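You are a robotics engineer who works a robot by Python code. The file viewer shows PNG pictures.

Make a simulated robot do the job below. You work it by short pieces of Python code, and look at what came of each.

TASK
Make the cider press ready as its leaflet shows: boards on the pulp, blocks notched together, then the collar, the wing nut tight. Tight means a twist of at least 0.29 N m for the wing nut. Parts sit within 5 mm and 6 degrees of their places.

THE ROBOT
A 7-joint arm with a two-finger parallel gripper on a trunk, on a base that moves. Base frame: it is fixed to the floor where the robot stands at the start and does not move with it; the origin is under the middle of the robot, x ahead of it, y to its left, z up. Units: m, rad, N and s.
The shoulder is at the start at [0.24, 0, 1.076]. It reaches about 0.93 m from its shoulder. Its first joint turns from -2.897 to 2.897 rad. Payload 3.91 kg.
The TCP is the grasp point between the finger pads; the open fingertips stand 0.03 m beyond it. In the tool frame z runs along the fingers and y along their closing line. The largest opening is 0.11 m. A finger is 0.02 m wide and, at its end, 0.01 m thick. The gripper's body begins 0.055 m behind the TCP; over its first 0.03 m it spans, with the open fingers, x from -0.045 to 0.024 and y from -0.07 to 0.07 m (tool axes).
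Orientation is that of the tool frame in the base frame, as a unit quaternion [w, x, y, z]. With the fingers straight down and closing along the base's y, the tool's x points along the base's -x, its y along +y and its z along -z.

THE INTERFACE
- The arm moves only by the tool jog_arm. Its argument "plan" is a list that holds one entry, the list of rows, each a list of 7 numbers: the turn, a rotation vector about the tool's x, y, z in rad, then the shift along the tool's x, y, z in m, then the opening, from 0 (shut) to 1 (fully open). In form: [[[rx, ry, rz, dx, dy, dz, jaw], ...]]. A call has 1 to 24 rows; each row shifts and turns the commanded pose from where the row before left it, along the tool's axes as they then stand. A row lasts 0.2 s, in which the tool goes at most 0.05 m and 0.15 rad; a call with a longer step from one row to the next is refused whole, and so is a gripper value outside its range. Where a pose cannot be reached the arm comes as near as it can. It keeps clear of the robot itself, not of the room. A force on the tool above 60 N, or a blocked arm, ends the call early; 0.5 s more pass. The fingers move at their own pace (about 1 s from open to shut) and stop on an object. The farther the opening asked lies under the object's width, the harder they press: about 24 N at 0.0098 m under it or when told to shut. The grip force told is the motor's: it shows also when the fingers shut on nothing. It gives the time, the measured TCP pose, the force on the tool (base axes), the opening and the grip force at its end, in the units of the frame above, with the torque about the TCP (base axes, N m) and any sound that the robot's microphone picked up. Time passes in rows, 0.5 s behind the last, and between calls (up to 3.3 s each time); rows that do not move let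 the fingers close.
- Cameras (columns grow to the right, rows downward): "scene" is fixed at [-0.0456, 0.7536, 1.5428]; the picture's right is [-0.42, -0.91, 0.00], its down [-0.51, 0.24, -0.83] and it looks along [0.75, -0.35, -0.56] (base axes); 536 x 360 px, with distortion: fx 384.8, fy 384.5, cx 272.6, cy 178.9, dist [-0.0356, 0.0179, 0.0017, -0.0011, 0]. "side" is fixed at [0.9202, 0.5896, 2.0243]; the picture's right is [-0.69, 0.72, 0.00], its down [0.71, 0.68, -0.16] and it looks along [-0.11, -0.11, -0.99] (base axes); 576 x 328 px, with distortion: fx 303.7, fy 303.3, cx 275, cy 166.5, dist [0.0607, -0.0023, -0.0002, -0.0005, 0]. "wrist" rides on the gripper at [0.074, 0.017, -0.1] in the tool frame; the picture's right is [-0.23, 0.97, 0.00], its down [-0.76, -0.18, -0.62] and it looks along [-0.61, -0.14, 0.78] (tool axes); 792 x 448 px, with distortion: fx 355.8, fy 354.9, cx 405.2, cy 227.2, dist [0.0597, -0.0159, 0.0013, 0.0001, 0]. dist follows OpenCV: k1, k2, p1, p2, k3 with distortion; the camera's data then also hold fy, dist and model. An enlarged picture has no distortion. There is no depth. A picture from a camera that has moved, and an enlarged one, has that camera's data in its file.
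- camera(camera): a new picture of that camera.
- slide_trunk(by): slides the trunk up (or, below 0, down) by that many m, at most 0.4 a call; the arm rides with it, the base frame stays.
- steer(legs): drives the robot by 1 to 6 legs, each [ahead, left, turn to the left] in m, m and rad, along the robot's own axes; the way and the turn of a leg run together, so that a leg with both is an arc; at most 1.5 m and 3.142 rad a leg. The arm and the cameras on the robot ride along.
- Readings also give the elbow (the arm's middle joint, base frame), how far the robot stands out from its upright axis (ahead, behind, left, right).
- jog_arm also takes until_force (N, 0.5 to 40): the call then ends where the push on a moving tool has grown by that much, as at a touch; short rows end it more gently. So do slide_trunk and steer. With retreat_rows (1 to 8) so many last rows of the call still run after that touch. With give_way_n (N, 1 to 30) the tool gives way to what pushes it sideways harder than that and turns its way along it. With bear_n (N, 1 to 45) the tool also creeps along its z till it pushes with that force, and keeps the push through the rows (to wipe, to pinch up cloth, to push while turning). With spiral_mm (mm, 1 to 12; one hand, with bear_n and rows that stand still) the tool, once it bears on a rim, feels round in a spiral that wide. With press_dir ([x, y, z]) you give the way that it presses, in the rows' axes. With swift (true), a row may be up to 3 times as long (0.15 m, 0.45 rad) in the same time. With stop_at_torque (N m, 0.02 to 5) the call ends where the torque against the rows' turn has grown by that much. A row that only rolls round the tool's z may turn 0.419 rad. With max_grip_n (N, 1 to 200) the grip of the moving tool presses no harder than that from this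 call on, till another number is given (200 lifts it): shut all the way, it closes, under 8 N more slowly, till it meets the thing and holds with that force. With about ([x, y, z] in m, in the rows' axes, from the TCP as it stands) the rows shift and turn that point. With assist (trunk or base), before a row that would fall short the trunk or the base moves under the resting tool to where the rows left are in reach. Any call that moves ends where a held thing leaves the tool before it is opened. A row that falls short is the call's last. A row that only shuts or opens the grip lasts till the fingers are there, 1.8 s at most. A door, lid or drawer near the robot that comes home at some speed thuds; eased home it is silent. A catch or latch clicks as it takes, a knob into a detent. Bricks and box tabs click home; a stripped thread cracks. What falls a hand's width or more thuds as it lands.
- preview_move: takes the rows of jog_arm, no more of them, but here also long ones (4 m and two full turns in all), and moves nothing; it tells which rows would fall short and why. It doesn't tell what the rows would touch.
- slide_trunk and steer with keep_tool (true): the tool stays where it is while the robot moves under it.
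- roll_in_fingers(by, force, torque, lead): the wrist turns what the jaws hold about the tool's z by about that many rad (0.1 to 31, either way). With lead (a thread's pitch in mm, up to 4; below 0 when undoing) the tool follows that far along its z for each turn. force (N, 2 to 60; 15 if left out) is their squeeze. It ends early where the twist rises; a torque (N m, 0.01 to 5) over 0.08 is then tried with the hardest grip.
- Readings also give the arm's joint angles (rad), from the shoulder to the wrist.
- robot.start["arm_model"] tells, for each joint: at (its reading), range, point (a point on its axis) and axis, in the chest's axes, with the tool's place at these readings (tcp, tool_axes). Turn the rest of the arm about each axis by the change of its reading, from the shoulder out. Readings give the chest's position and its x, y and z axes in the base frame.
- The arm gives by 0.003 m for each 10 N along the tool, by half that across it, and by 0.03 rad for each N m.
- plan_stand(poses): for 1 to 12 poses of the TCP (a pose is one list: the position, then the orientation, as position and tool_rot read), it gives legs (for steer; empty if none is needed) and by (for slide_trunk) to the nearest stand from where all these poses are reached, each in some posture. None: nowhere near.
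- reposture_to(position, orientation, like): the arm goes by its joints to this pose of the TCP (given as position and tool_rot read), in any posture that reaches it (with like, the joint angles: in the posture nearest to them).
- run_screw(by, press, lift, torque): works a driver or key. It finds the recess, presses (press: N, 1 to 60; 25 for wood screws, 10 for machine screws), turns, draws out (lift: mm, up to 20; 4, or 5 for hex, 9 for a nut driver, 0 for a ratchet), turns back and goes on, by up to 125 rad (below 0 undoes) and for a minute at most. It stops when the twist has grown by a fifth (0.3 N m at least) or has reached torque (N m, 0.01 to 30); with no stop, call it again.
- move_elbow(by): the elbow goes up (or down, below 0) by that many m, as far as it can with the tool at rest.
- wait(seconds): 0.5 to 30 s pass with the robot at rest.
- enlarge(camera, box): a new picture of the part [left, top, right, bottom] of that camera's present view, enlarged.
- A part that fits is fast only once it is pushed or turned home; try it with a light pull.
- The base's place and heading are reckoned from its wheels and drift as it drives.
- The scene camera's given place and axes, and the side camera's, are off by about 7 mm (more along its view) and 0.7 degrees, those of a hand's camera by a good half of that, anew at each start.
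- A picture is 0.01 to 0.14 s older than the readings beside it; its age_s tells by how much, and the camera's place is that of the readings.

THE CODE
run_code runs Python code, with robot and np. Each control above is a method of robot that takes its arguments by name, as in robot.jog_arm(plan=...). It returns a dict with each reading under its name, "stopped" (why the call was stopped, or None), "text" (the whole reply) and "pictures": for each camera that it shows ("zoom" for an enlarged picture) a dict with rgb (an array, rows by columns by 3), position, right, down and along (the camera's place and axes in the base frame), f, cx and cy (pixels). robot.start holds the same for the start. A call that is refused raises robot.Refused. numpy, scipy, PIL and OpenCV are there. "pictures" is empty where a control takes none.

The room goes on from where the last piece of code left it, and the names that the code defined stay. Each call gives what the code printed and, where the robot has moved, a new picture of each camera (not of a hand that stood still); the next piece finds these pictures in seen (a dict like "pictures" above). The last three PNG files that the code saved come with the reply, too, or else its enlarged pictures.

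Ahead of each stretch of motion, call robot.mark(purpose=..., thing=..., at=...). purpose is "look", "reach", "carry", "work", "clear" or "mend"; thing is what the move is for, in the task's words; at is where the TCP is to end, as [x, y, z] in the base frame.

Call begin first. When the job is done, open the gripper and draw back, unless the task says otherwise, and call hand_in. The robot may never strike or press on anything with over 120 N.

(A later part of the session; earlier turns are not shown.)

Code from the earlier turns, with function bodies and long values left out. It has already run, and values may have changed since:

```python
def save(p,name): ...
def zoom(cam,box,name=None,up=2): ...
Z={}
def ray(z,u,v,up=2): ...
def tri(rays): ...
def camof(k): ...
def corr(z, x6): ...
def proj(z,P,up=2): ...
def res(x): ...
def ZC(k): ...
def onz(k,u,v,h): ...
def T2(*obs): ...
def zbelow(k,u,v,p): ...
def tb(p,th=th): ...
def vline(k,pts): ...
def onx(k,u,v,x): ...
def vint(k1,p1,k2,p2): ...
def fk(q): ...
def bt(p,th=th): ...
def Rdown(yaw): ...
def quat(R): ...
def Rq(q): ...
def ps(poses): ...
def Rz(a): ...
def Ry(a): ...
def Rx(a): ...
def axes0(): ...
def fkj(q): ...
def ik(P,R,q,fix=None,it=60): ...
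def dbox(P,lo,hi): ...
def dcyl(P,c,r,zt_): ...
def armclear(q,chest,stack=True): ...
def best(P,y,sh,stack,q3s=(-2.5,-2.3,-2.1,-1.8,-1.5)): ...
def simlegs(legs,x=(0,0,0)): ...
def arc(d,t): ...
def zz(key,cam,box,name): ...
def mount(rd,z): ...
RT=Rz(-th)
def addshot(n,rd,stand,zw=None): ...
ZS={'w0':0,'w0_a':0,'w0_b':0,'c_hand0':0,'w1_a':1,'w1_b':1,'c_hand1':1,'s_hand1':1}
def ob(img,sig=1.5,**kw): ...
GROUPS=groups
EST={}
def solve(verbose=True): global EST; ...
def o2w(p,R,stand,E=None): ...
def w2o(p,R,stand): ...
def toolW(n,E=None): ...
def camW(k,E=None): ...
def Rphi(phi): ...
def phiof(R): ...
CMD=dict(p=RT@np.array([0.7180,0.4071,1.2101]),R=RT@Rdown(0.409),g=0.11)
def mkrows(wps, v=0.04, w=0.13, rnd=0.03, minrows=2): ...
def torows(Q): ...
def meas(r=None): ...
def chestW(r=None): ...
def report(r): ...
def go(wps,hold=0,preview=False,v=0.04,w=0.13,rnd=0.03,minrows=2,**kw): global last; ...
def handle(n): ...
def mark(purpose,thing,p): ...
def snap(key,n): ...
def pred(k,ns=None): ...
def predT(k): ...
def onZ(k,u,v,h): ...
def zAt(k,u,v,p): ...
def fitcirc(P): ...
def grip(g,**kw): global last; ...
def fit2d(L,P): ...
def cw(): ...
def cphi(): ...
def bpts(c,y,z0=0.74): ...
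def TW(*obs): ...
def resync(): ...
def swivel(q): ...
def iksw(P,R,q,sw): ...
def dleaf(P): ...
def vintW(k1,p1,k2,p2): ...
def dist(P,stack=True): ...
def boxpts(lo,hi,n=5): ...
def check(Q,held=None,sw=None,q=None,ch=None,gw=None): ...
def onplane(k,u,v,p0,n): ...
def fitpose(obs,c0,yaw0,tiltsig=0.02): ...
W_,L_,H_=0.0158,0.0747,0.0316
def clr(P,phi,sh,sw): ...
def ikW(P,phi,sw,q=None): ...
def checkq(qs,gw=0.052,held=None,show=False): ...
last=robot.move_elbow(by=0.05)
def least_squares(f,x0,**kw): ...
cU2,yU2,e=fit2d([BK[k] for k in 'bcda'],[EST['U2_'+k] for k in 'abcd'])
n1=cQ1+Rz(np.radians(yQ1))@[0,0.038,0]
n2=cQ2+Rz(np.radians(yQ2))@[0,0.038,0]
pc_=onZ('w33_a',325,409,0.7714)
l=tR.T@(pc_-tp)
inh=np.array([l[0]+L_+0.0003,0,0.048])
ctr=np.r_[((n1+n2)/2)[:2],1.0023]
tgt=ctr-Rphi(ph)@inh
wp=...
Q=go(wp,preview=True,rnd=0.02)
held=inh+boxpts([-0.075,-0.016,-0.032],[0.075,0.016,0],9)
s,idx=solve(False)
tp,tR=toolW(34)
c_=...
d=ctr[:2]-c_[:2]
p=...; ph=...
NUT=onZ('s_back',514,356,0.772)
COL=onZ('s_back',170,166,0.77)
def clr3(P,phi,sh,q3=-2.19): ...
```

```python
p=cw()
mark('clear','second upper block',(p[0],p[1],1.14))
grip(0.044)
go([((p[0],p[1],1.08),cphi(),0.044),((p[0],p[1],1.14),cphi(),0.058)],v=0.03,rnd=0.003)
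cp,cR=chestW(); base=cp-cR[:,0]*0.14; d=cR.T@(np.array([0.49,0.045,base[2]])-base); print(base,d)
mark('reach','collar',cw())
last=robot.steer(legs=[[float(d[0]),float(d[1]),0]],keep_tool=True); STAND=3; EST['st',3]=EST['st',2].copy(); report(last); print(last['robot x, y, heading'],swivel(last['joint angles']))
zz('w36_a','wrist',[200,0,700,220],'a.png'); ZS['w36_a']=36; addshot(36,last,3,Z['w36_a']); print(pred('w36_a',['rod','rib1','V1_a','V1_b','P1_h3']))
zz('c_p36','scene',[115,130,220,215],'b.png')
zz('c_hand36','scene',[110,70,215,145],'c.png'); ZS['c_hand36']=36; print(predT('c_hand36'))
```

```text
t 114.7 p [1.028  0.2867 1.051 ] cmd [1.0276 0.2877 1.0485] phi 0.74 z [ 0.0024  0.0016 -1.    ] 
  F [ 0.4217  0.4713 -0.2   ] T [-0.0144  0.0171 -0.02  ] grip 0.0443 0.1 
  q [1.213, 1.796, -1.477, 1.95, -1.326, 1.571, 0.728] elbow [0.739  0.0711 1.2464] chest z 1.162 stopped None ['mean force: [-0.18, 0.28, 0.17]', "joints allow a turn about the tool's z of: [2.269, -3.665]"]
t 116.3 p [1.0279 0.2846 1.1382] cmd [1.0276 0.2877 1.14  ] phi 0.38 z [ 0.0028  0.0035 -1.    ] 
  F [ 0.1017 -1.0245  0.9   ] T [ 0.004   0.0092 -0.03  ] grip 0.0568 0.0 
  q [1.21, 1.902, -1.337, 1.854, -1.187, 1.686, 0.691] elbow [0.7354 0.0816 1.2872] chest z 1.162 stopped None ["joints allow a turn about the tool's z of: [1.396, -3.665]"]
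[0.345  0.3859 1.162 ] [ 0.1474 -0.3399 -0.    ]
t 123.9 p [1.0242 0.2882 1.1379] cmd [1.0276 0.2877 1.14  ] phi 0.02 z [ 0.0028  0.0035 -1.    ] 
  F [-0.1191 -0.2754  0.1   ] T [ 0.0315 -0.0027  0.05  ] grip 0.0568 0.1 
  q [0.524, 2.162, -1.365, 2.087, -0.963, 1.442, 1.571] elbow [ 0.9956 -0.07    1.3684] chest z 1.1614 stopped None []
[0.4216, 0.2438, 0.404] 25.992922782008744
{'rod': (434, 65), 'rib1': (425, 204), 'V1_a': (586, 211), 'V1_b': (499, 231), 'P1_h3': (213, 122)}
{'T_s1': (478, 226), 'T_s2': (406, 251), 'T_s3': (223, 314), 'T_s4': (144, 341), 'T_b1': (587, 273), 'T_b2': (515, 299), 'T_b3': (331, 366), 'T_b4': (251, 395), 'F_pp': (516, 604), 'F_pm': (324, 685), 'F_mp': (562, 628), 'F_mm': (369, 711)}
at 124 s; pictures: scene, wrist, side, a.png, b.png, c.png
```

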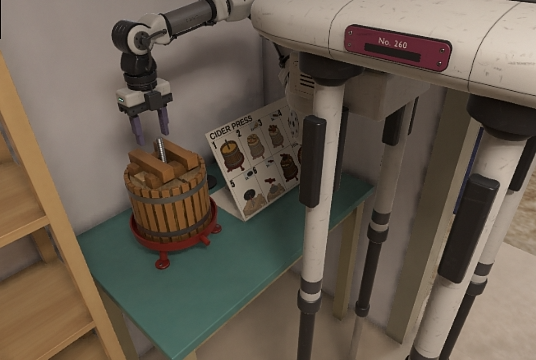

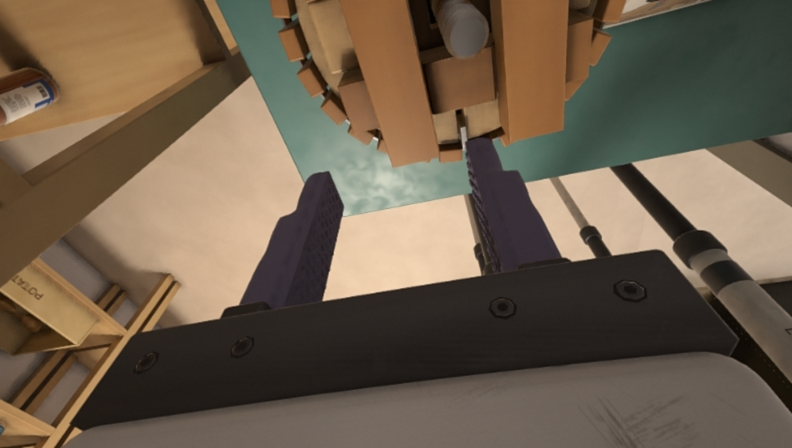

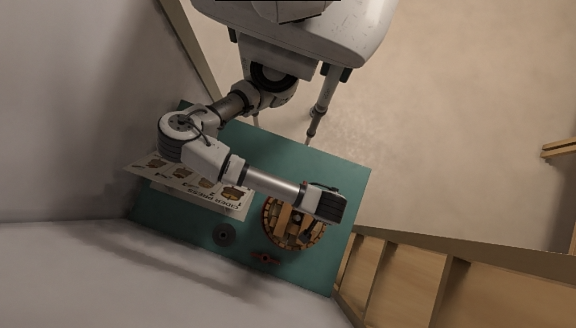

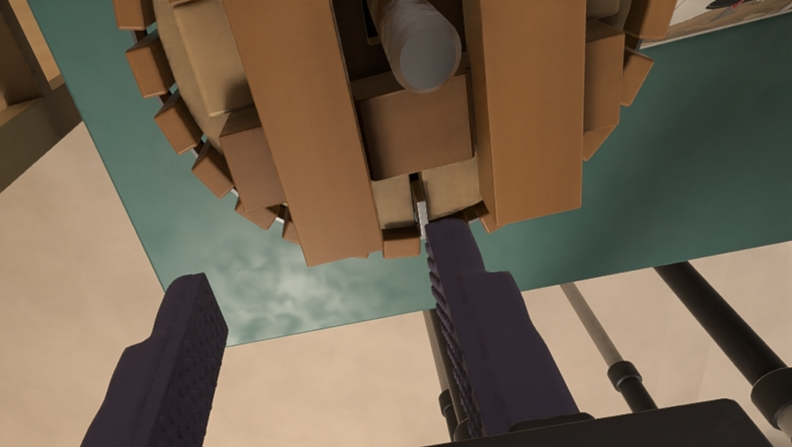

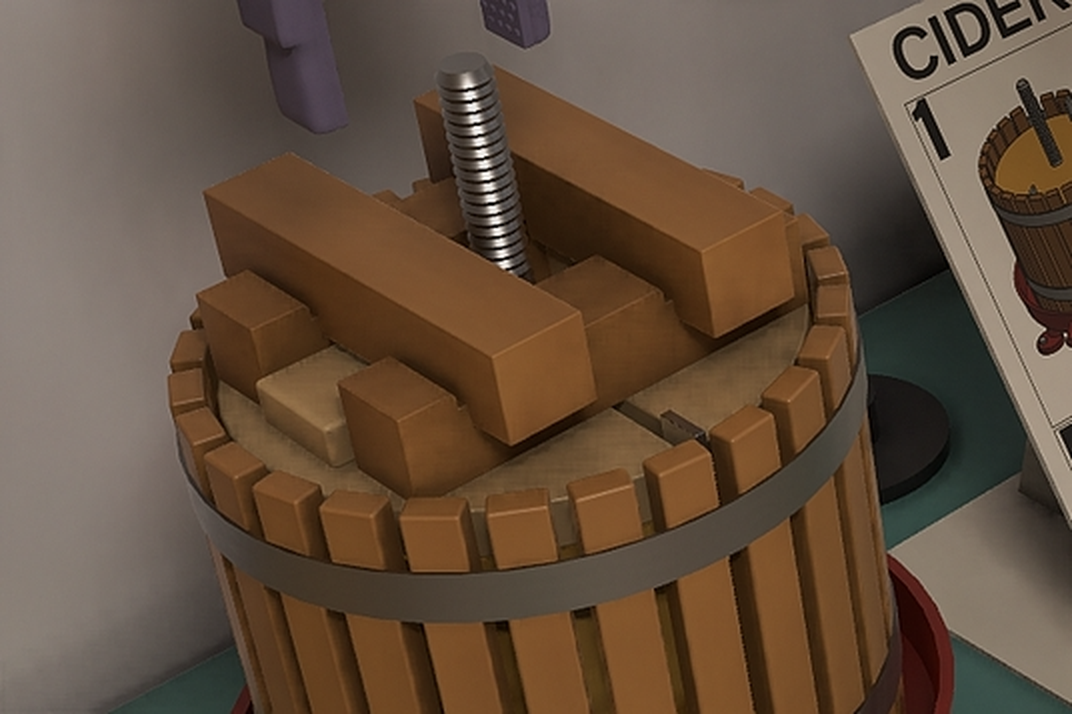

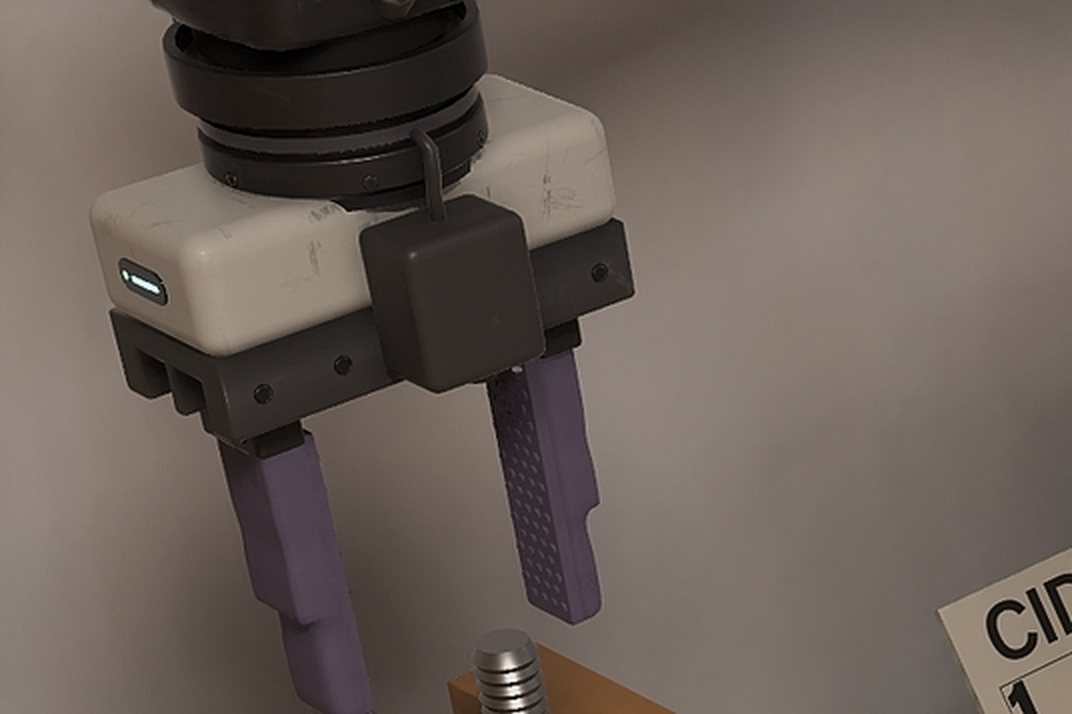

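```python
ob('w36_a',1.5,rod=(429,60),X1_a=(581,207),X1_b=(496,226),X2_b=(307,267)); ob('c_p36',1.5,X1_a=(784,209),X1_b=(701,251),X2_b=(491,357))
ob('c_hand36',1.5,T_b1=(599,272),T_b3=(343,364),T_b4=(263,393))
s,idx=solve(False); print(np.sqrt(np.mean(s.fun**2)),EST['rod'],EST['st',3],EST['sh',36],EST['X1_a'],EST['X1_b'],EST['X2_b'])
CMD['p']=RT@np.array(last['position']); CMD['phi']=phiof(RT@Rq(last['tool_rot'])); CMD['R']=Rphi(CMD['phi'])
cp,cR=chestW(); print(cp)
COL=EST['COL'].copy(); print(COL)
# collar disc height from the scene view of its rim
print([ (h_,np.linalg.norm(onZ('c_press',u,v,h_)[:2]-COL[:2]).round(4)) for h_ in(0.746,0.75) for u,v in[(949,425),(900,378),(930,463),(880,487)]], np.linalg.norm(onZ('c_press',885,503,0.74)[:2]-COL[:2]))
gp=np.array([COL[0],COL[1],0.784])
wp=[((1.17,0.09,1.125),60,0.058),((gp[0],gp[1],0.96),90,0.058)]
Q=go(wp,preview=True); check(Q,sw=10)
Q=mkrows(wp+[(gp,90,0.058)]); 
for sw in(15,25,32): check(Q[-6:],sw=sw)
```

```text
0.4966866464952312 [1.0633 0.2494 1.0825] [-0.0027 -0.0052 -0.0002] [ 0.0012 -0.0004 -0.     -0.     -0.      0.0002] [0.9894 0.1933 1.0343] [0.9889 0.2254 1.0343] [0.988  0.3016 1.0343]
[0.6239 0.0475 1.1614]
[1.2278 0.0145 0.7651]
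[(0.746, np.float64(0.0477)), (0.746, np.float64(0.0501)), (0.746, np.float64(0.0468)), (0.746, np.float64(0.0442)), (0.75, np.float64(0.0481)), (0.75, np.float64(0.0453)), (0.75, np.float64(0.0505)), (0.75, np.float64(0.0496))] 0.048090518372936764
15 rows; every row is in reach
{'upper': (0.096, 'right', 14), 'elb': (0.101, 'right', 14), 'fore': (0.046, 'back', 14), 'wrist': (0.044, 'back', 14), 'cam': (0.045, 'back', 14), 'body': (0.032, 'back', 14), 'fing': (0.019, 'rod', 3)} 
end q [ 0.9454  1.7103 -1.6739  1.7922 -1.4566  1.4405 -0.7466]
{'upper': (0.101, 'right', 0), 'elb': (0.022, 'leaf', 5), 'fore': (0.006, 'leaf', 5), 'wrist': (0.044, 'back', 1), 'cam': (0.045, 'back', 0), 'body': (0.032, 'back', 1), 'fing': (0.045, 'back', 1)} 
end q [ 0.8586  1.5371 -1.9867  1.6785 -1.6549  1.1617 -0.7343]
{'upper': (0.116, 'right', 0), 'elb': (0.046, 'leaf', 5), 'fore': (0.023, 'leaf', 5), 'wrist': (0.044, 'back', 1), 'cam': (0.045, 'back', 0), 'body': (0.032, 'back', 1), 'fing': (0.045, 'back', 1)} 
end q [ 0.7991  1.653  -2.1053  1.6785 -1.5395  1.0315 -0.7304]
{'upper': (0.131, 'right', 0), 'elb': (0.063, 'leaf', 5), 'fore': (0.032, 'leaf', 5), 'wrist': (0.044, 'back', 1), 'cam': (0.045, 'back', 0), 'body': (0.032, 'back', 1), 'fing': (0.045, 'back', 1)} 
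end q [ 0.7482  1.7303 -2.1944  1.6785 -1.4519  0.9394 -0.7387]
at 124 s; pictures: scene, wrist, side
```

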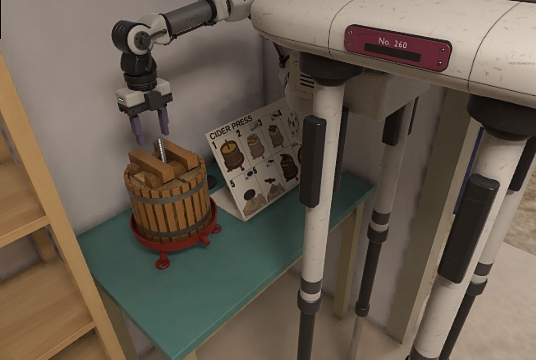

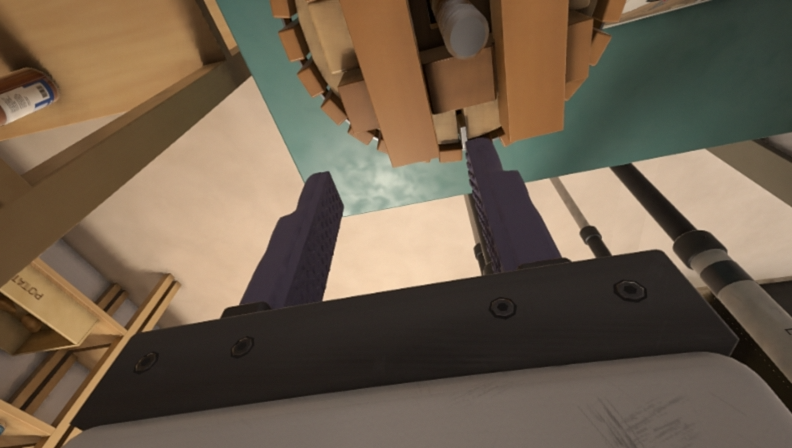

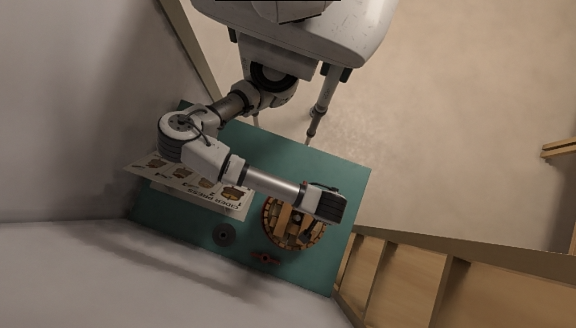

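```python
gp[2]=0.7812
wp=[((1.17,0.09,1.13),65,0.058),((gp[0],gp[1],0.98),90,0.058),((gp[0],gp[1],0.875),90,0.058)]
Q=go(wp,preview=True); check(Q,sw=5)
mark('reach','collar',gp)
go(wp); print(swivel(last['joint angles']))
zz('w37_a','wrist',[230,0,600,210],'a.png'); ZS['w37_a']=37; addshot(37,last,3,Z['w37_a']); print(pred('w37_a',['COL']))
```

```text
18 rows; every row is in reach
{'upper': (0.093, 'right', 14), 'elb': (0.058, 'leaf', 17), 'fore': (0.046, 'back', 15), 'wrist': (0.044, 'back', 15), 'cam': (0.045, 'back', 14), 'body': (0.032, 'back', 15), 'fing': (0.021, 'rod', 3)} 
end q [ 0.9356  1.5353 -1.7484  1.7669 -1.6412  1.4037 -0.7384]
t 127.9 p [1.23   0.017  0.8725] cmd [1.2278 0.0145 0.875 ] phi 89.86 z [ 0.0039 -0.0022 -1.    ] 
  F [-0.196   0.3026 -0.6   ] T [-0.0184  0.0079  0.01  ] grip 0.0568 0.0 
  q [0.937, 1.477, -1.709, 1.759, -1.696, 1.454, -0.74] elbow [ 0.966  -0.2168  1.1216] chest z 1.1638 stopped None ["joints allow a turn about the tool's z of: [3.84, -2.269]"]
0.8881406698411994
{'COL': (360, 240)}
at 128 s; pictures: scene, wrist, side, a.png
```

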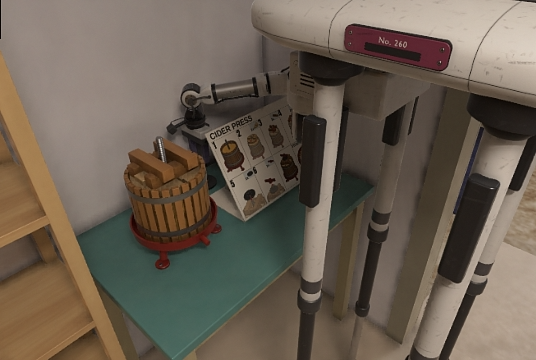

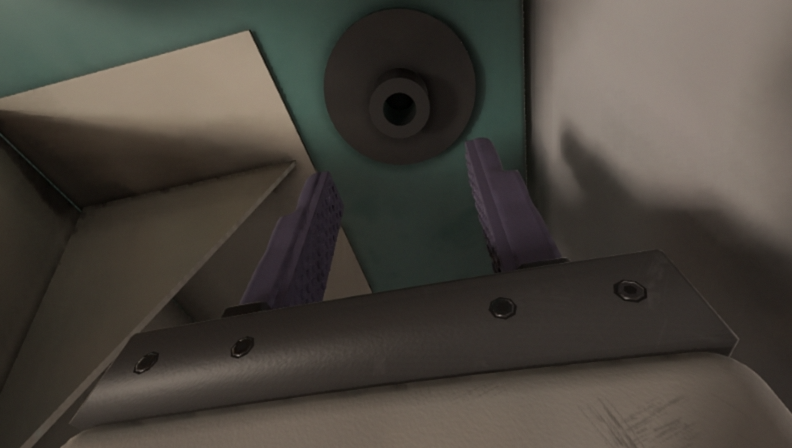

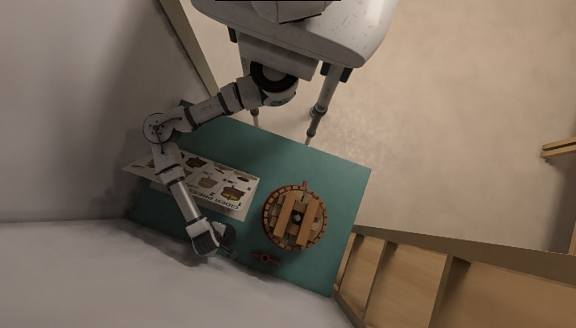

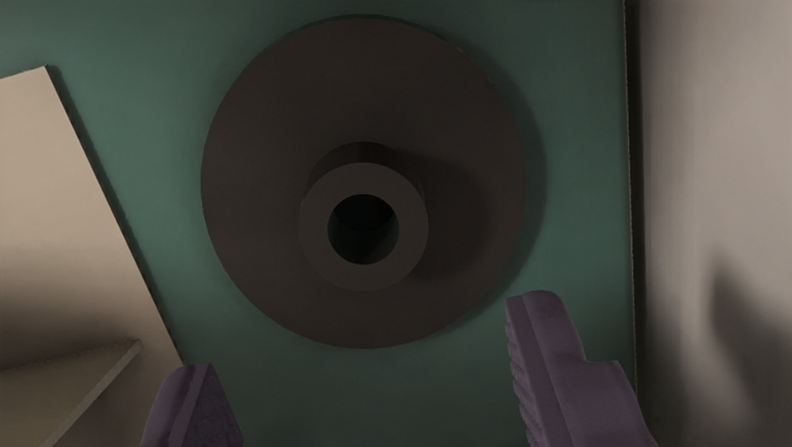

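```python
ob('w37_a',1.5,COL=(363,229))
s,idx=solve(False); print(np.sqrt(np.mean(s.fun**2)),EST['rod'],EST['st',3],EST['sh',37],EST['COL'])
for h_ in(0.746,0.748,0.75): print(h_,fitcirc([onZ('w37_a',u,v,h_) for u,v in[(201,183),(248,301),(363,349),(480,298),(526,183),(248,66)]]))
for h_ in(0.764,0.766,0.768): print(h_,fitcirc([onZ('w37_a',u,v,h_) for u,v in[(328,229),(363,265),(399,229),(363,194)]]),fitcirc([onZ('w37_a',u,v,h_) for u,v in[(299,228),(363,292),(428,228),(363,162)]]))
COL=EST['COL'].copy(); gp=np.array([COL[0],COL[1],0.7812])
mark('reach','collar',gp)
last=robot.move_elbow(by=0.132); report(last); print(swivel(last['joint angles']))
if swivel(last['joint angles'])>27:
    go([((gp[0],gp[1],0.812),90,0.058)],v=0.02); print(swivel(last['joint angles']))
    zz('w38_a','wrist',[230,40,600,250],'a.png'); ZS['w38_a']=38; addshot(38,last,3,Z['w38_a']); print(pred('w38_a',['COL']))
    check(mkrows([(gp,90,0.058)]))
    zz('c_38','scene',[160,70,300,165],'b.png')
```

```text
0.4970194180312129 [1.063  0.2494 1.0825] [-0.0034 -0.0057 -0.005 ] [-0.0003  0.      0.     -0.     -0.0005  0.0002] [1.2278 0.0147 0.7644]
0.746 (array([1.2278, 0.015 , 0.0481]), np.float64(0.00027984031955200633))
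0.748 (array([1.2279, 0.0157, 0.0477]), np.float64(0.00027742116059113753))
0.75 (array([1.2281, 0.0164, 0.0473]), np.float64(0.00027500200158517285))
0.764 (array([1.2278, 0.0142, 0.01  ]), np.float64(7.430286011394886e-05)) (array([1.2278, 0.0142, 0.0183]), np.float64(0.0001971498946463611))
0.766 (array([1.228 , 0.0149, 0.0099]), np.float64(7.360633598933741e-05)) (array([1.228 , 0.0149, 0.0181]), np.float64(0.00019530178762939415))
0.768 (array([1.2281, 0.0157, 0.0099]), np.float64(7.29098118457186e-05)) (array([1.2282, 0.0157, 0.0179]), np.float64(0.00019345368066629037))
t 129.3 p [1.2284 0.0156 0.873 ] cmd [1.2263 0.0129 0.875 ] phi 89.58 z [ 0.0066 -0.0029 -1.    ] 
  F [ 0.0521 -0.1315  0.5   ] T [ 0.0327 -0.0251 -0.03  ] grip 0.0568 0.0 
  q [0.806, 1.876, -2.072, 1.763, -1.333, 1.038, -0.764] elbow [ 0.9847 -0.1806  1.2525] chest z 1.1621 stopped None []
32.03240522706402
t 130.8 p [1.2266 0.0163 0.8115] cmd [1.2278 0.0147 0.812 ] phi 90.00 z [ 0.0022 -0.0033 -1.    ] 
  F [ 0.0918 -0.0397  0.2   ] T [-0.0236  0.0211  0.    ] grip 0.0568 0.0 
  q [0.761, 1.775, -2.154, 1.709, -1.422, 0.976, -0.744] elbow [ 1.0048 -0.1717  1.214 ] chest z 1.1622 stopped None ["joints allow a turn about the tool's z of: [3.84, -2.269]"]
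31.8122214471164
{'COL': (372, 252)}
{'upper': (0.14, 'right', 0), 'elb': (0.06, 'leaf', 2), 'fore': (0.03, 'leaf', 2), 'wrist': (0.044, 'back', 0), 'cam': (0.045, 'back', 0), 'body': (0.032, 'back', 0), 'fing': (0.045, 'back', 0)} 
end q [ 0.7417  1.7175 -2.1928  1.6648 -1.4575  0.9428 -0.7446]
at 131 s; pictures: scene, wrist, side, a.png, b.png
```

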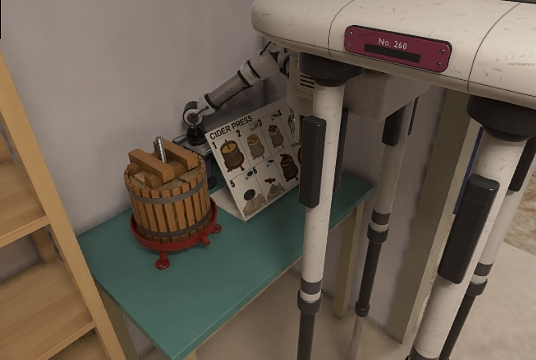

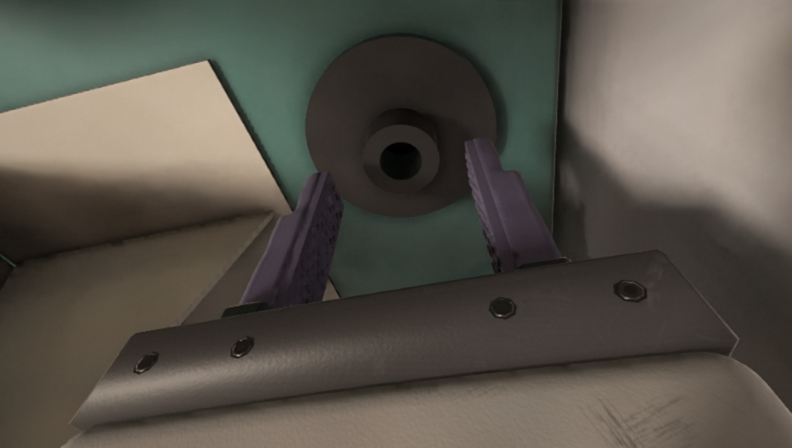

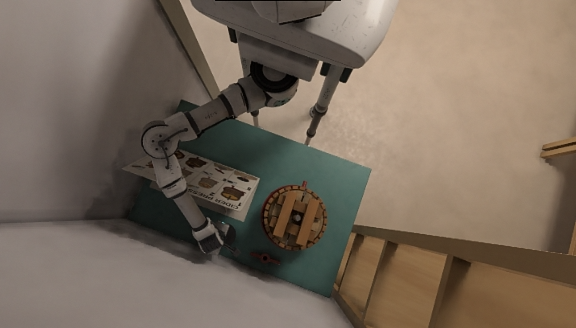

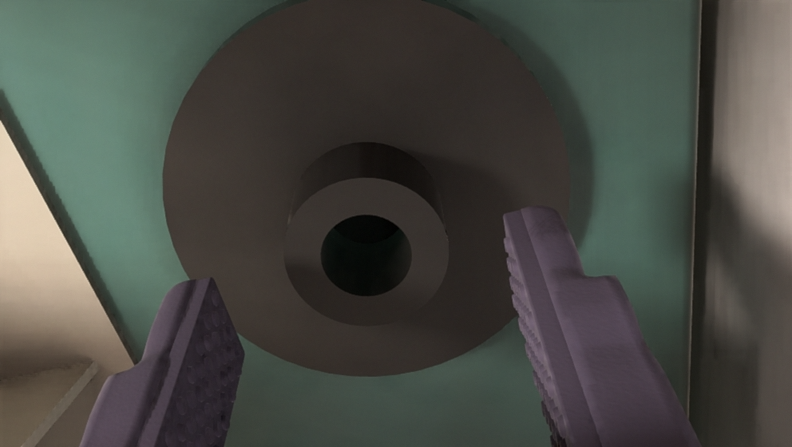

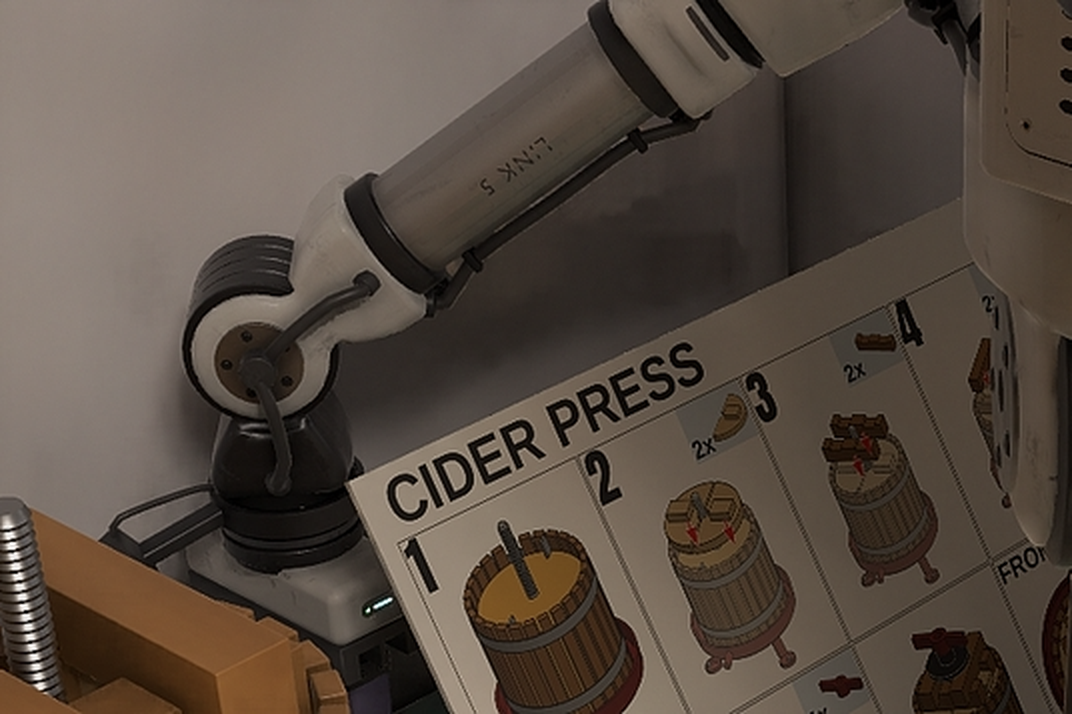

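```python
ob('w38_a',1.5,COL=(366,256))
s,idx=solve(False); print(np.sqrt(np.mean(s.fun**2)),EST['rod'],EST['st',3],EST['sh',38],EST['COL'])
COL=EST['COL'].copy(); gp=np.array([COL[0]+0.0003,COL[1]-0.0005,0.7812])
go([(gp,90,0.056)],v=0.008,until_force=6); print(swivel(last['joint angles']))
if not last['stopped'] and np.linalg.norm(last['contact_force'])<3 and np.linalg.norm(meas()[0]-gp)<0.004: grip(0)
zz('w39_a','wrist',[230,40,600,270],'a.png'); ZS['w39_a']=39; addshot(39,last,3,Z['w39_a']); print(pred('w39_a',['COL']))
```

```text
0.49649841667783984 [1.063  0.2493 1.0825] [-0.0032 -0.0058 -0.004 ] [ 0.     -0.0002  0.      0.0006  0.0002 -0.0002] [1.2275 0.0148 0.7652]
t 132.7 p [1.2278 0.0169 0.7839] cmd [1.2278 0.0143 0.7812] phi 90.06 z [ 0.005  -0.0039 -1.    ] 
  F [ 0.2878 -0.3423  0.6   ] T [-0.0315  0.0027 -0.04  ] grip 0.0568 0.1 
  q [0.74, 1.723, -2.19, 1.67, -1.459, 0.944, -0.738] elbow [ 1.0072 -0.1691  1.1935] chest z 1.1622 stopped None ["joints allow a turn about the tool's z of: [3.84, -2.269]"]
31.715428645525932
t 133.6 p [1.2278 0.0171 0.7838] cmd [1.2278 0.0143 0.7812] phi 90.06 z [ 0.0044  0.0005 -1.    ] 
  F [-1.223  -0.5607  0.6   ] T [-0.1476  0.2381  0.01  ] grip 0.0355 24.4 
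  q [0.742, 1.723, -2.19, 1.67, -1.459, 0.944, -0.74] elbow [ 1.0071 -0.1725  1.1947] chest z 1.1622 stopped None ['mean force: [-0.34, -0.46, 0.22]', "joints allow a turn about the tool's z of: [3.84, -2.269]"]
{'COL': (368, 299)}
at 134 s; pictures: scene, wrist, side, a.png
```

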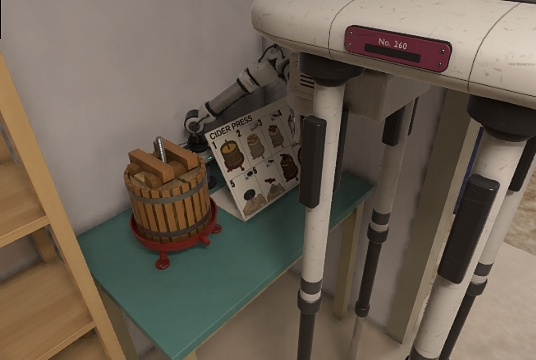

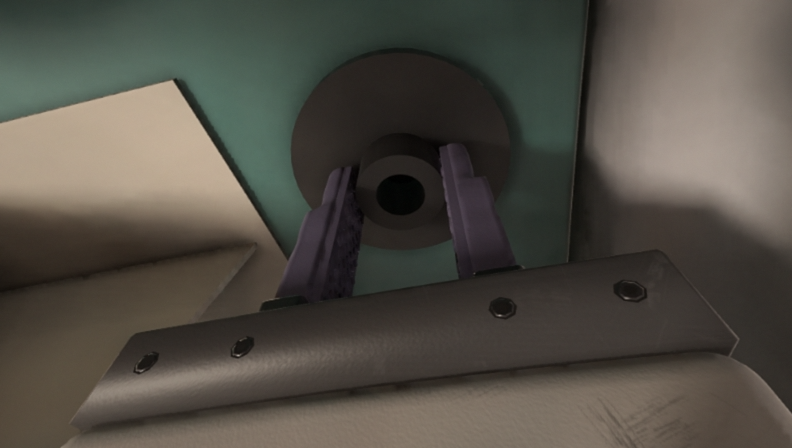

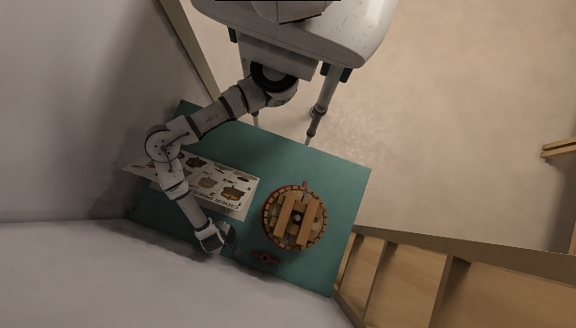

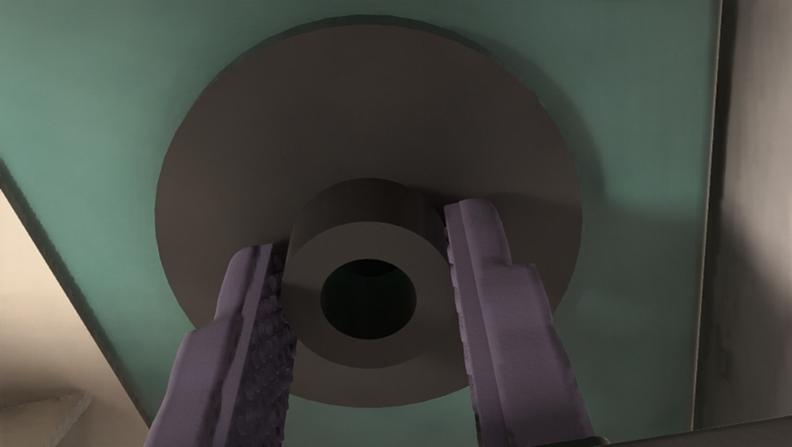

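```python
tp,tR=toolW(39); c,e=fitcirc([onZ('w39_a',u,v,0.766) for u,v in[(320,299),(368,340),(417,299),(368,259)]]); print(c,e)
c2,e=fitcirc([onZ('w39_a',u,v,0.748) for u,v in[(155,215),(368,408),(583,215),(368,24)]]); print(c2,e)
inh=tR.T@(np.r_[(c[:2]+c2[:2])/2,0.757]-tp); inh[2]=0.0438; print(inh)
ROD=EST['rod'].copy(); tgt=np.r_[ROD[:2],1.0343]-Rphi(90)@inh; print(tgt)
p=cw()
wp=[((p[0],p[1],0.86),90,0),((1.215,0.05,1.10),90,0),((1.17,0.12,1.16),90,0),((tgt[0]+0.004,tgt[1]-0.005,1.16),90,0),((tgt[0],tgt[1],1.136),90,0)]
Q=go(wp,preview=True,rnd=0.02)
an=np.linspace(0,2*np.pi,16); held=inh+np.r_[np.c_[0.048*np.cos(an),0.048*np.sin(an),0*an],np.c_[0.024*np.cos(an),0.024*np.sin(an),0*an],[[0,0,0]]]
check(Q[:4],held); check(Q[3:],held,sw=5)
mark('carry','collar',tgt)
go(wp,rnd=0.02); print(swivel(last['joint angles']))
zz('w40_a','wrist',[130,0,700,290],'a.png'); ZS['w40_a']=40; addshot(40,last,3,Z['w40_a']); print(pred('w40_a',['rod','X1_a','X1_b','X2_b']))
zz('c_hand40','scene',[110,80,215,170],'b.png'); ZS['c_hand40']=40; print(predT('c_hand40'))
```

```text
[1.2275 0.0146 0.0102] 1.9088666820044065e-05
[1.228  0.0161 0.0482] 1.1270755069445193e-06
[-0.0017 -0.0002  0.0438]
[1.0632 0.251  1.0781]
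18 rows; every row is in reach
{'upper': (0.134, 'right', 3), 'elb': (0.07, 'leaf', 0), 'fore': (0.037, 'leaf', 0), 'wrist': (0.044, 'back', 0), 'cam': (0.045, 'back', 0), 'body': (0.032, 'back', 0), 'fing': (0.059, 'back', 0), 'held': (0.039, 'back', 1)} 
end q [ 0.8178  1.9091 -2.0325  1.7793 -1.2965  1.0704 -0.7718]
{'upper': (0.097, 'right', 0), 'elb': (0.074, 'leaf', 0), 'fore': (0.048, 'back', 0), 'wrist': (0.046, 'back', 0), 'cam': (0.047, 'back', 0), 'body': (0.034, 'back', 0), 'fing': (0.023, 'rod', 14), 'held': (0.008, 'rod', 14)} 
end q [ 0.5385  1.859  -1.2451  2.0434 -1.1626  1.7151 -0.0002]
t 137.7 p [1.0626 0.2527 1.1369] cmd [1.0632 0.251  1.136 ] phi 90.06 z [ 0.0044  0.0005 -1.    ] 
  F [ 0.5259  0.2084 -5.2   ] T [ 0.0065 -0.0355 -0.01  ] grip 0.0355 24.2 
  q [0.559, 1.939, -1.285, 2.04, -1.117, 1.642, -0.031] elbow [ 1.022  -0.0979  1.2998] chest z 1.1619 stopped None ["joints allow a turn about the tool's z of: [3.142, -2.967]"]
10.694572032566196
{'rod': (380, 219), 'X1_a': (263, 302), 'X1_b': (236, 249), 'X2_b': (154, 78)}
{'T_s1': (277, 95), 'T_s2': (315, 112), 'T_s3': (410, 155), 'T_s4': (451, 173), 'T_b1': (408, 52), 'T_b2': (446, 68), 'T_b3': (543, 108), 'T_b4': (584, 126), 'F_pp': (427, 387), 'F_pm': (492, 421), 'F_mp': (480, 365), 'F_mm': (546, 398)}
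at 138 s; pictures: scene, wrist, side, a.png, b.png
```

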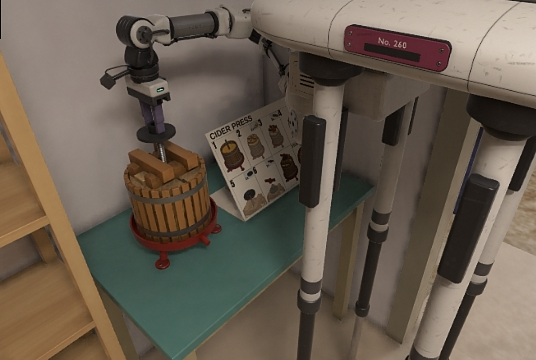

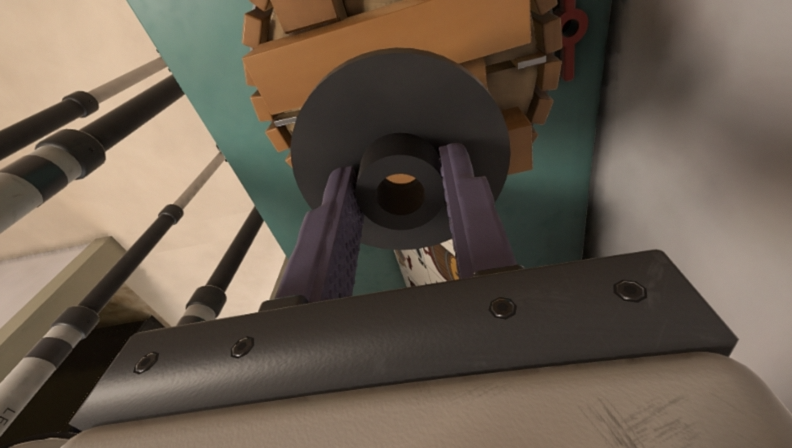

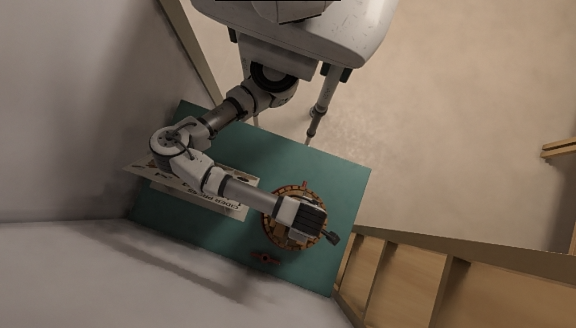

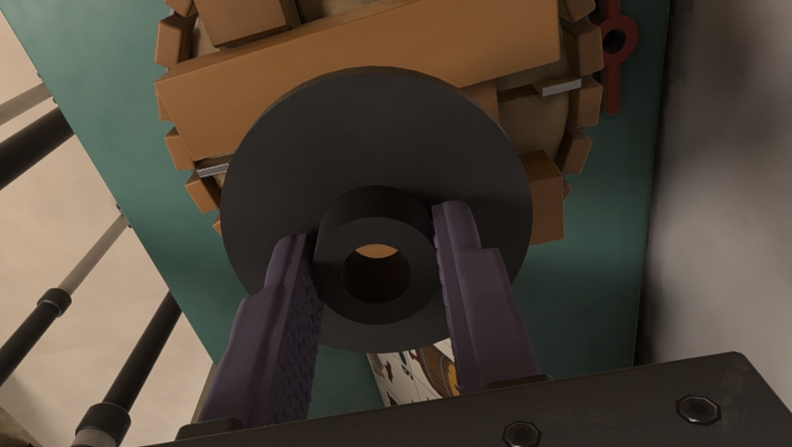

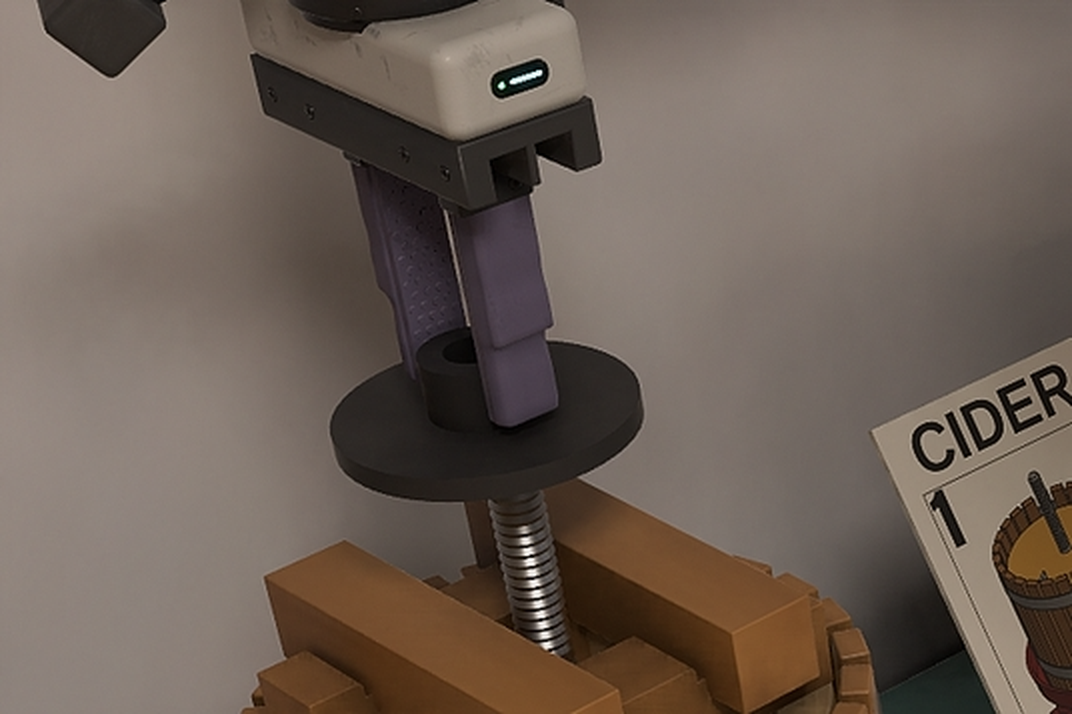

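```python
ob('c_hand40',1.5,T_s1=(272,94),T_s2=(310,111),T_s3=(404,153),T_s4=(446,172))
ob('w40_a',1.5,X2_b=(155,81),X2_d=(560,62),rib2=(542,91),X1_c=(564,178),X1_d=(563,239))
ob('c_p36',1.5,X2_d=(290,152),X1_c=(414,99),X1_d=(495,65))
GROUPS.append(['X1_a','X1_b','X1_c','X1_d','X2_b','X2_d'])
s,idx=solve(False); print(np.sqrt(np.mean(s.fun**2)),EST['rod'],EST['st',3],EST['sh',40]); tp,tR=toolW(40); print(tp,tp+tR@inh,cw())
zc=(tp+tR@inh)[2]
print(fitcirc([onZ('c_hand40',u,v,zc+0.008) for u,v in[(330,428),(641,393),(570,343),(380,374)]]+[onZ('c_hand40',u,v,zc) for u,v in[(440,501),(560,485)]]))
print([EST[k] for k in GROUPS[-1]])
```

```text
0.4931388810129341 [1.063  0.2492 1.0825] [-0.003  -0.0055 -0.0048] [-0.0004  0.0007 -0.0003  0.0002  0.0006  0.0005]
[1.0632 0.2536 1.1374] [1.0631 0.2518 1.0936] [1.0635 0.2513 1.136 ]
(array([1.0632, 0.2524, 0.0479]), np.float64(0.0005794611942719977))
[array([0.989 , 0.1931, 1.0341]), array([0.9887, 0.2252, 1.0341]), array([1.1386, 0.2266, 1.034 ]), array([1.1378, 0.1958, 1.034 ]), array([0.988 , 0.3012, 1.0341]), array([1.1379, 0.2731, 1.0341])]
at 138 s; pictures: none, as the robot has not moved
```

```python
p=cw()+[0,-0.002,0]
go([((p[0],p[1],1.129),90,0)],v=0.004)
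zz('w41_a','wrist',[130,0,700,290],'a.png'); ZS['w41_a']=41; addshot(41,last,3,Z['w41_a']); print(pred('w41_a',['X2_b','X2_d','rib2','X1_c','X1_d']))
zz('c_hand41','scene',[110,80,215,170],'b.png'); ZS['c_hand41']=41; print(predT('c_hand41'))
```

```text
t 139.0 p [1.062  0.2512 1.129 ] cmd [1.0635 0.2493 1.129 ] phi 90.01 z [ 0.0044  0.0005 -1.    ] 
  F [-0.6425  0.2778 -4.3   ] T [0.0119 0.0275 0.    ] grip 0.0355 23.5 
  q [0.567, 1.93, -1.295, 2.058, -1.129, 1.632, -0.03] elbow [ 1.0237 -0.0991  1.2986] chest z 1.1619 stopped None ["joints allow a turn about the tool's z of: [3.142, -2.967]"]
{'X2_b': (146, 80), 'X2_d': (569, 59), 'rib2': (548, 92), 'X1_c': (571, 179), 'X1_d': (570, 244)}
{'T_s1': (288, 118), 'T_s2': (325, 136), 'T_s3': (421, 180), 'T_s4': (462, 199), 'T_b1': (418, 75), 'T_b2': (456, 91), 'T_b3': (553, 133), 'T_b4': (594, 150), 'F_pp': (436, 408), 'F_pm': (501, 442), 'F_mp': (489, 386), 'F_mm': (554, 419)}
at 139 s; pictures: scene, wrist, side, a.png, b.png
```

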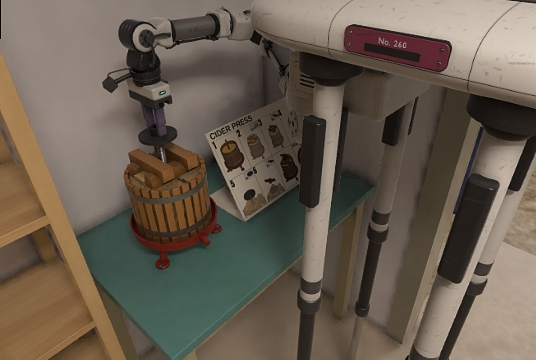

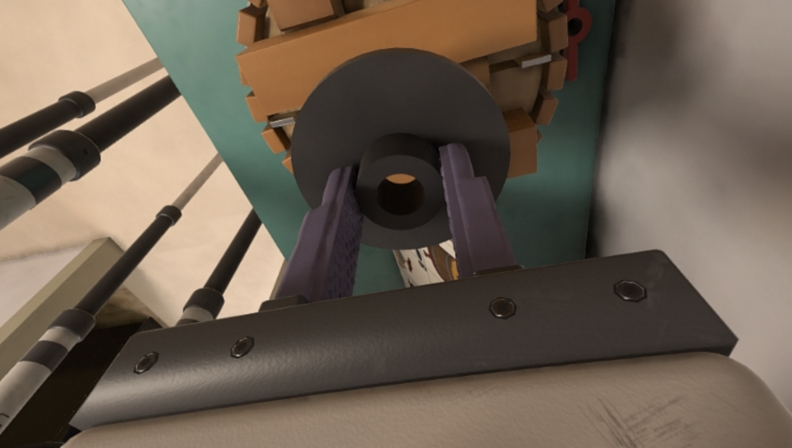

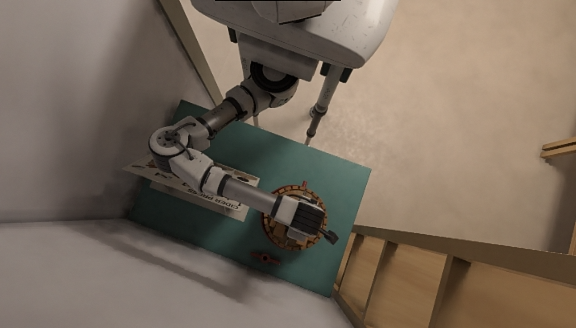

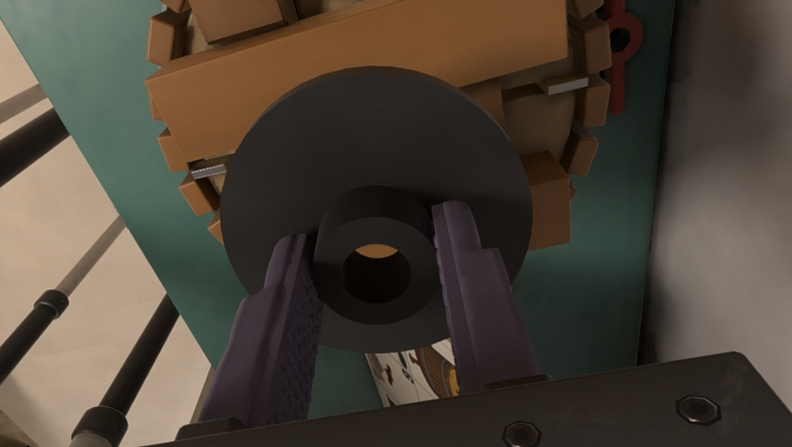

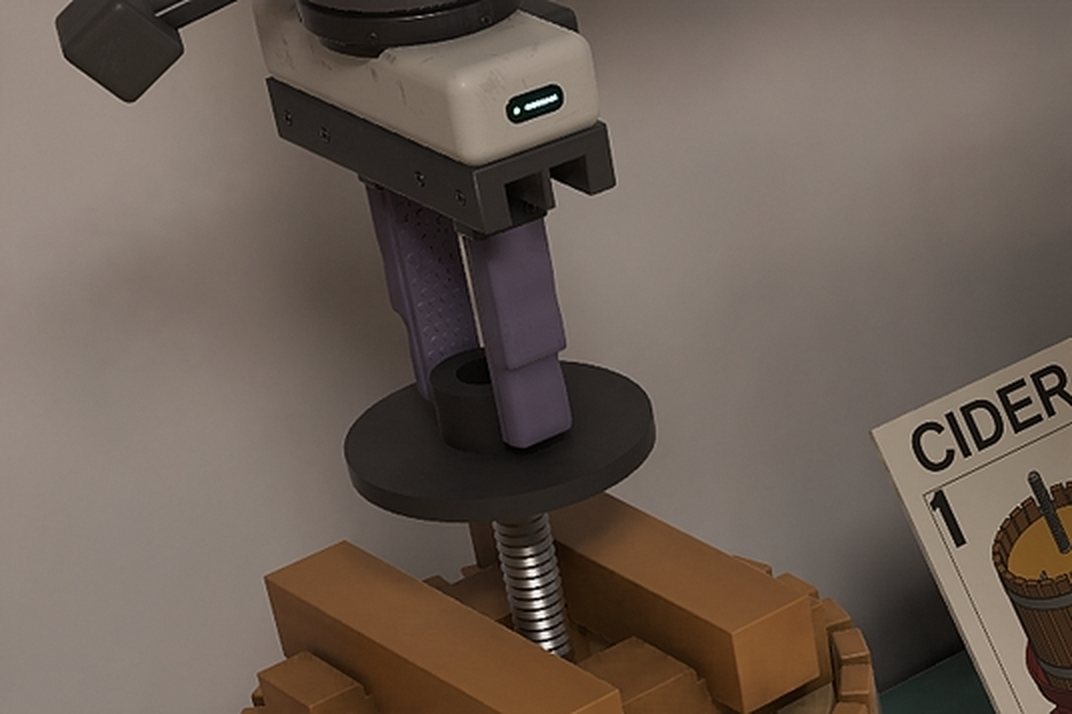

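```python
ob('c_hand41',1.5,T_s1=(288,118),T_s2=(325,135),T_s3=(420,178),T_s4=(461,198))
ob('w41_a',1.5,X2_b=(145,80),X2_d=(568,60),rib2=(548,92),X1_c=(571,179),X1_d=(569,242))
p=cw()+[0.0005,0,0]
mark('carry','collar',(p[0],p[1],1.078))
go([((p[0],p[1],1.126),90,0),((p[0],p[1],1.0765),90,0)],v=0.004,rnd=0.001,until_force=10,hold=2)
zz('c_p42','scene',[115,120,220,205],'a.png')
zz('w42_a','wrist',[130,0,700,290],'b.png'); ZS['w42_a']=42; addshot(42,last,3,Z['w42_a']); print(pred('w42_a',['rod','X2_b','X2_d','rib2','X1_c','X1_d']))
```

```text
t 142.7 p [1.0634 0.2508 1.0781] cmd [1.064  0.2493 1.0765] phi 90.01 z [ 0.0017  0.0011 -1.    ] 
  F [ 0.0397  0.0918 -2.8   ] T [0.0342 0.0288 0.02  ] grip 0.0355 24.2 
  q [0.564, 1.874, -1.396, 2.117, -1.223, 1.557, -0.009] elbow [ 1.0295 -0.1029  1.2745] chest z 1.162 stopped None ['mean force: [-0.57, -0.35, -3.14]', "joints allow a turn about the tool's z of: [3.142, -2.967]"]
{'rod': (375, 322), 'X2_b': (77, 125), 'X2_d': (618, 99), 'rib2': (581, 129), 'X1_c': (613, 241), 'X1_d': (607, 313)}
at 143 s; pictures: scene, wrist, side, a.png, b.png
```

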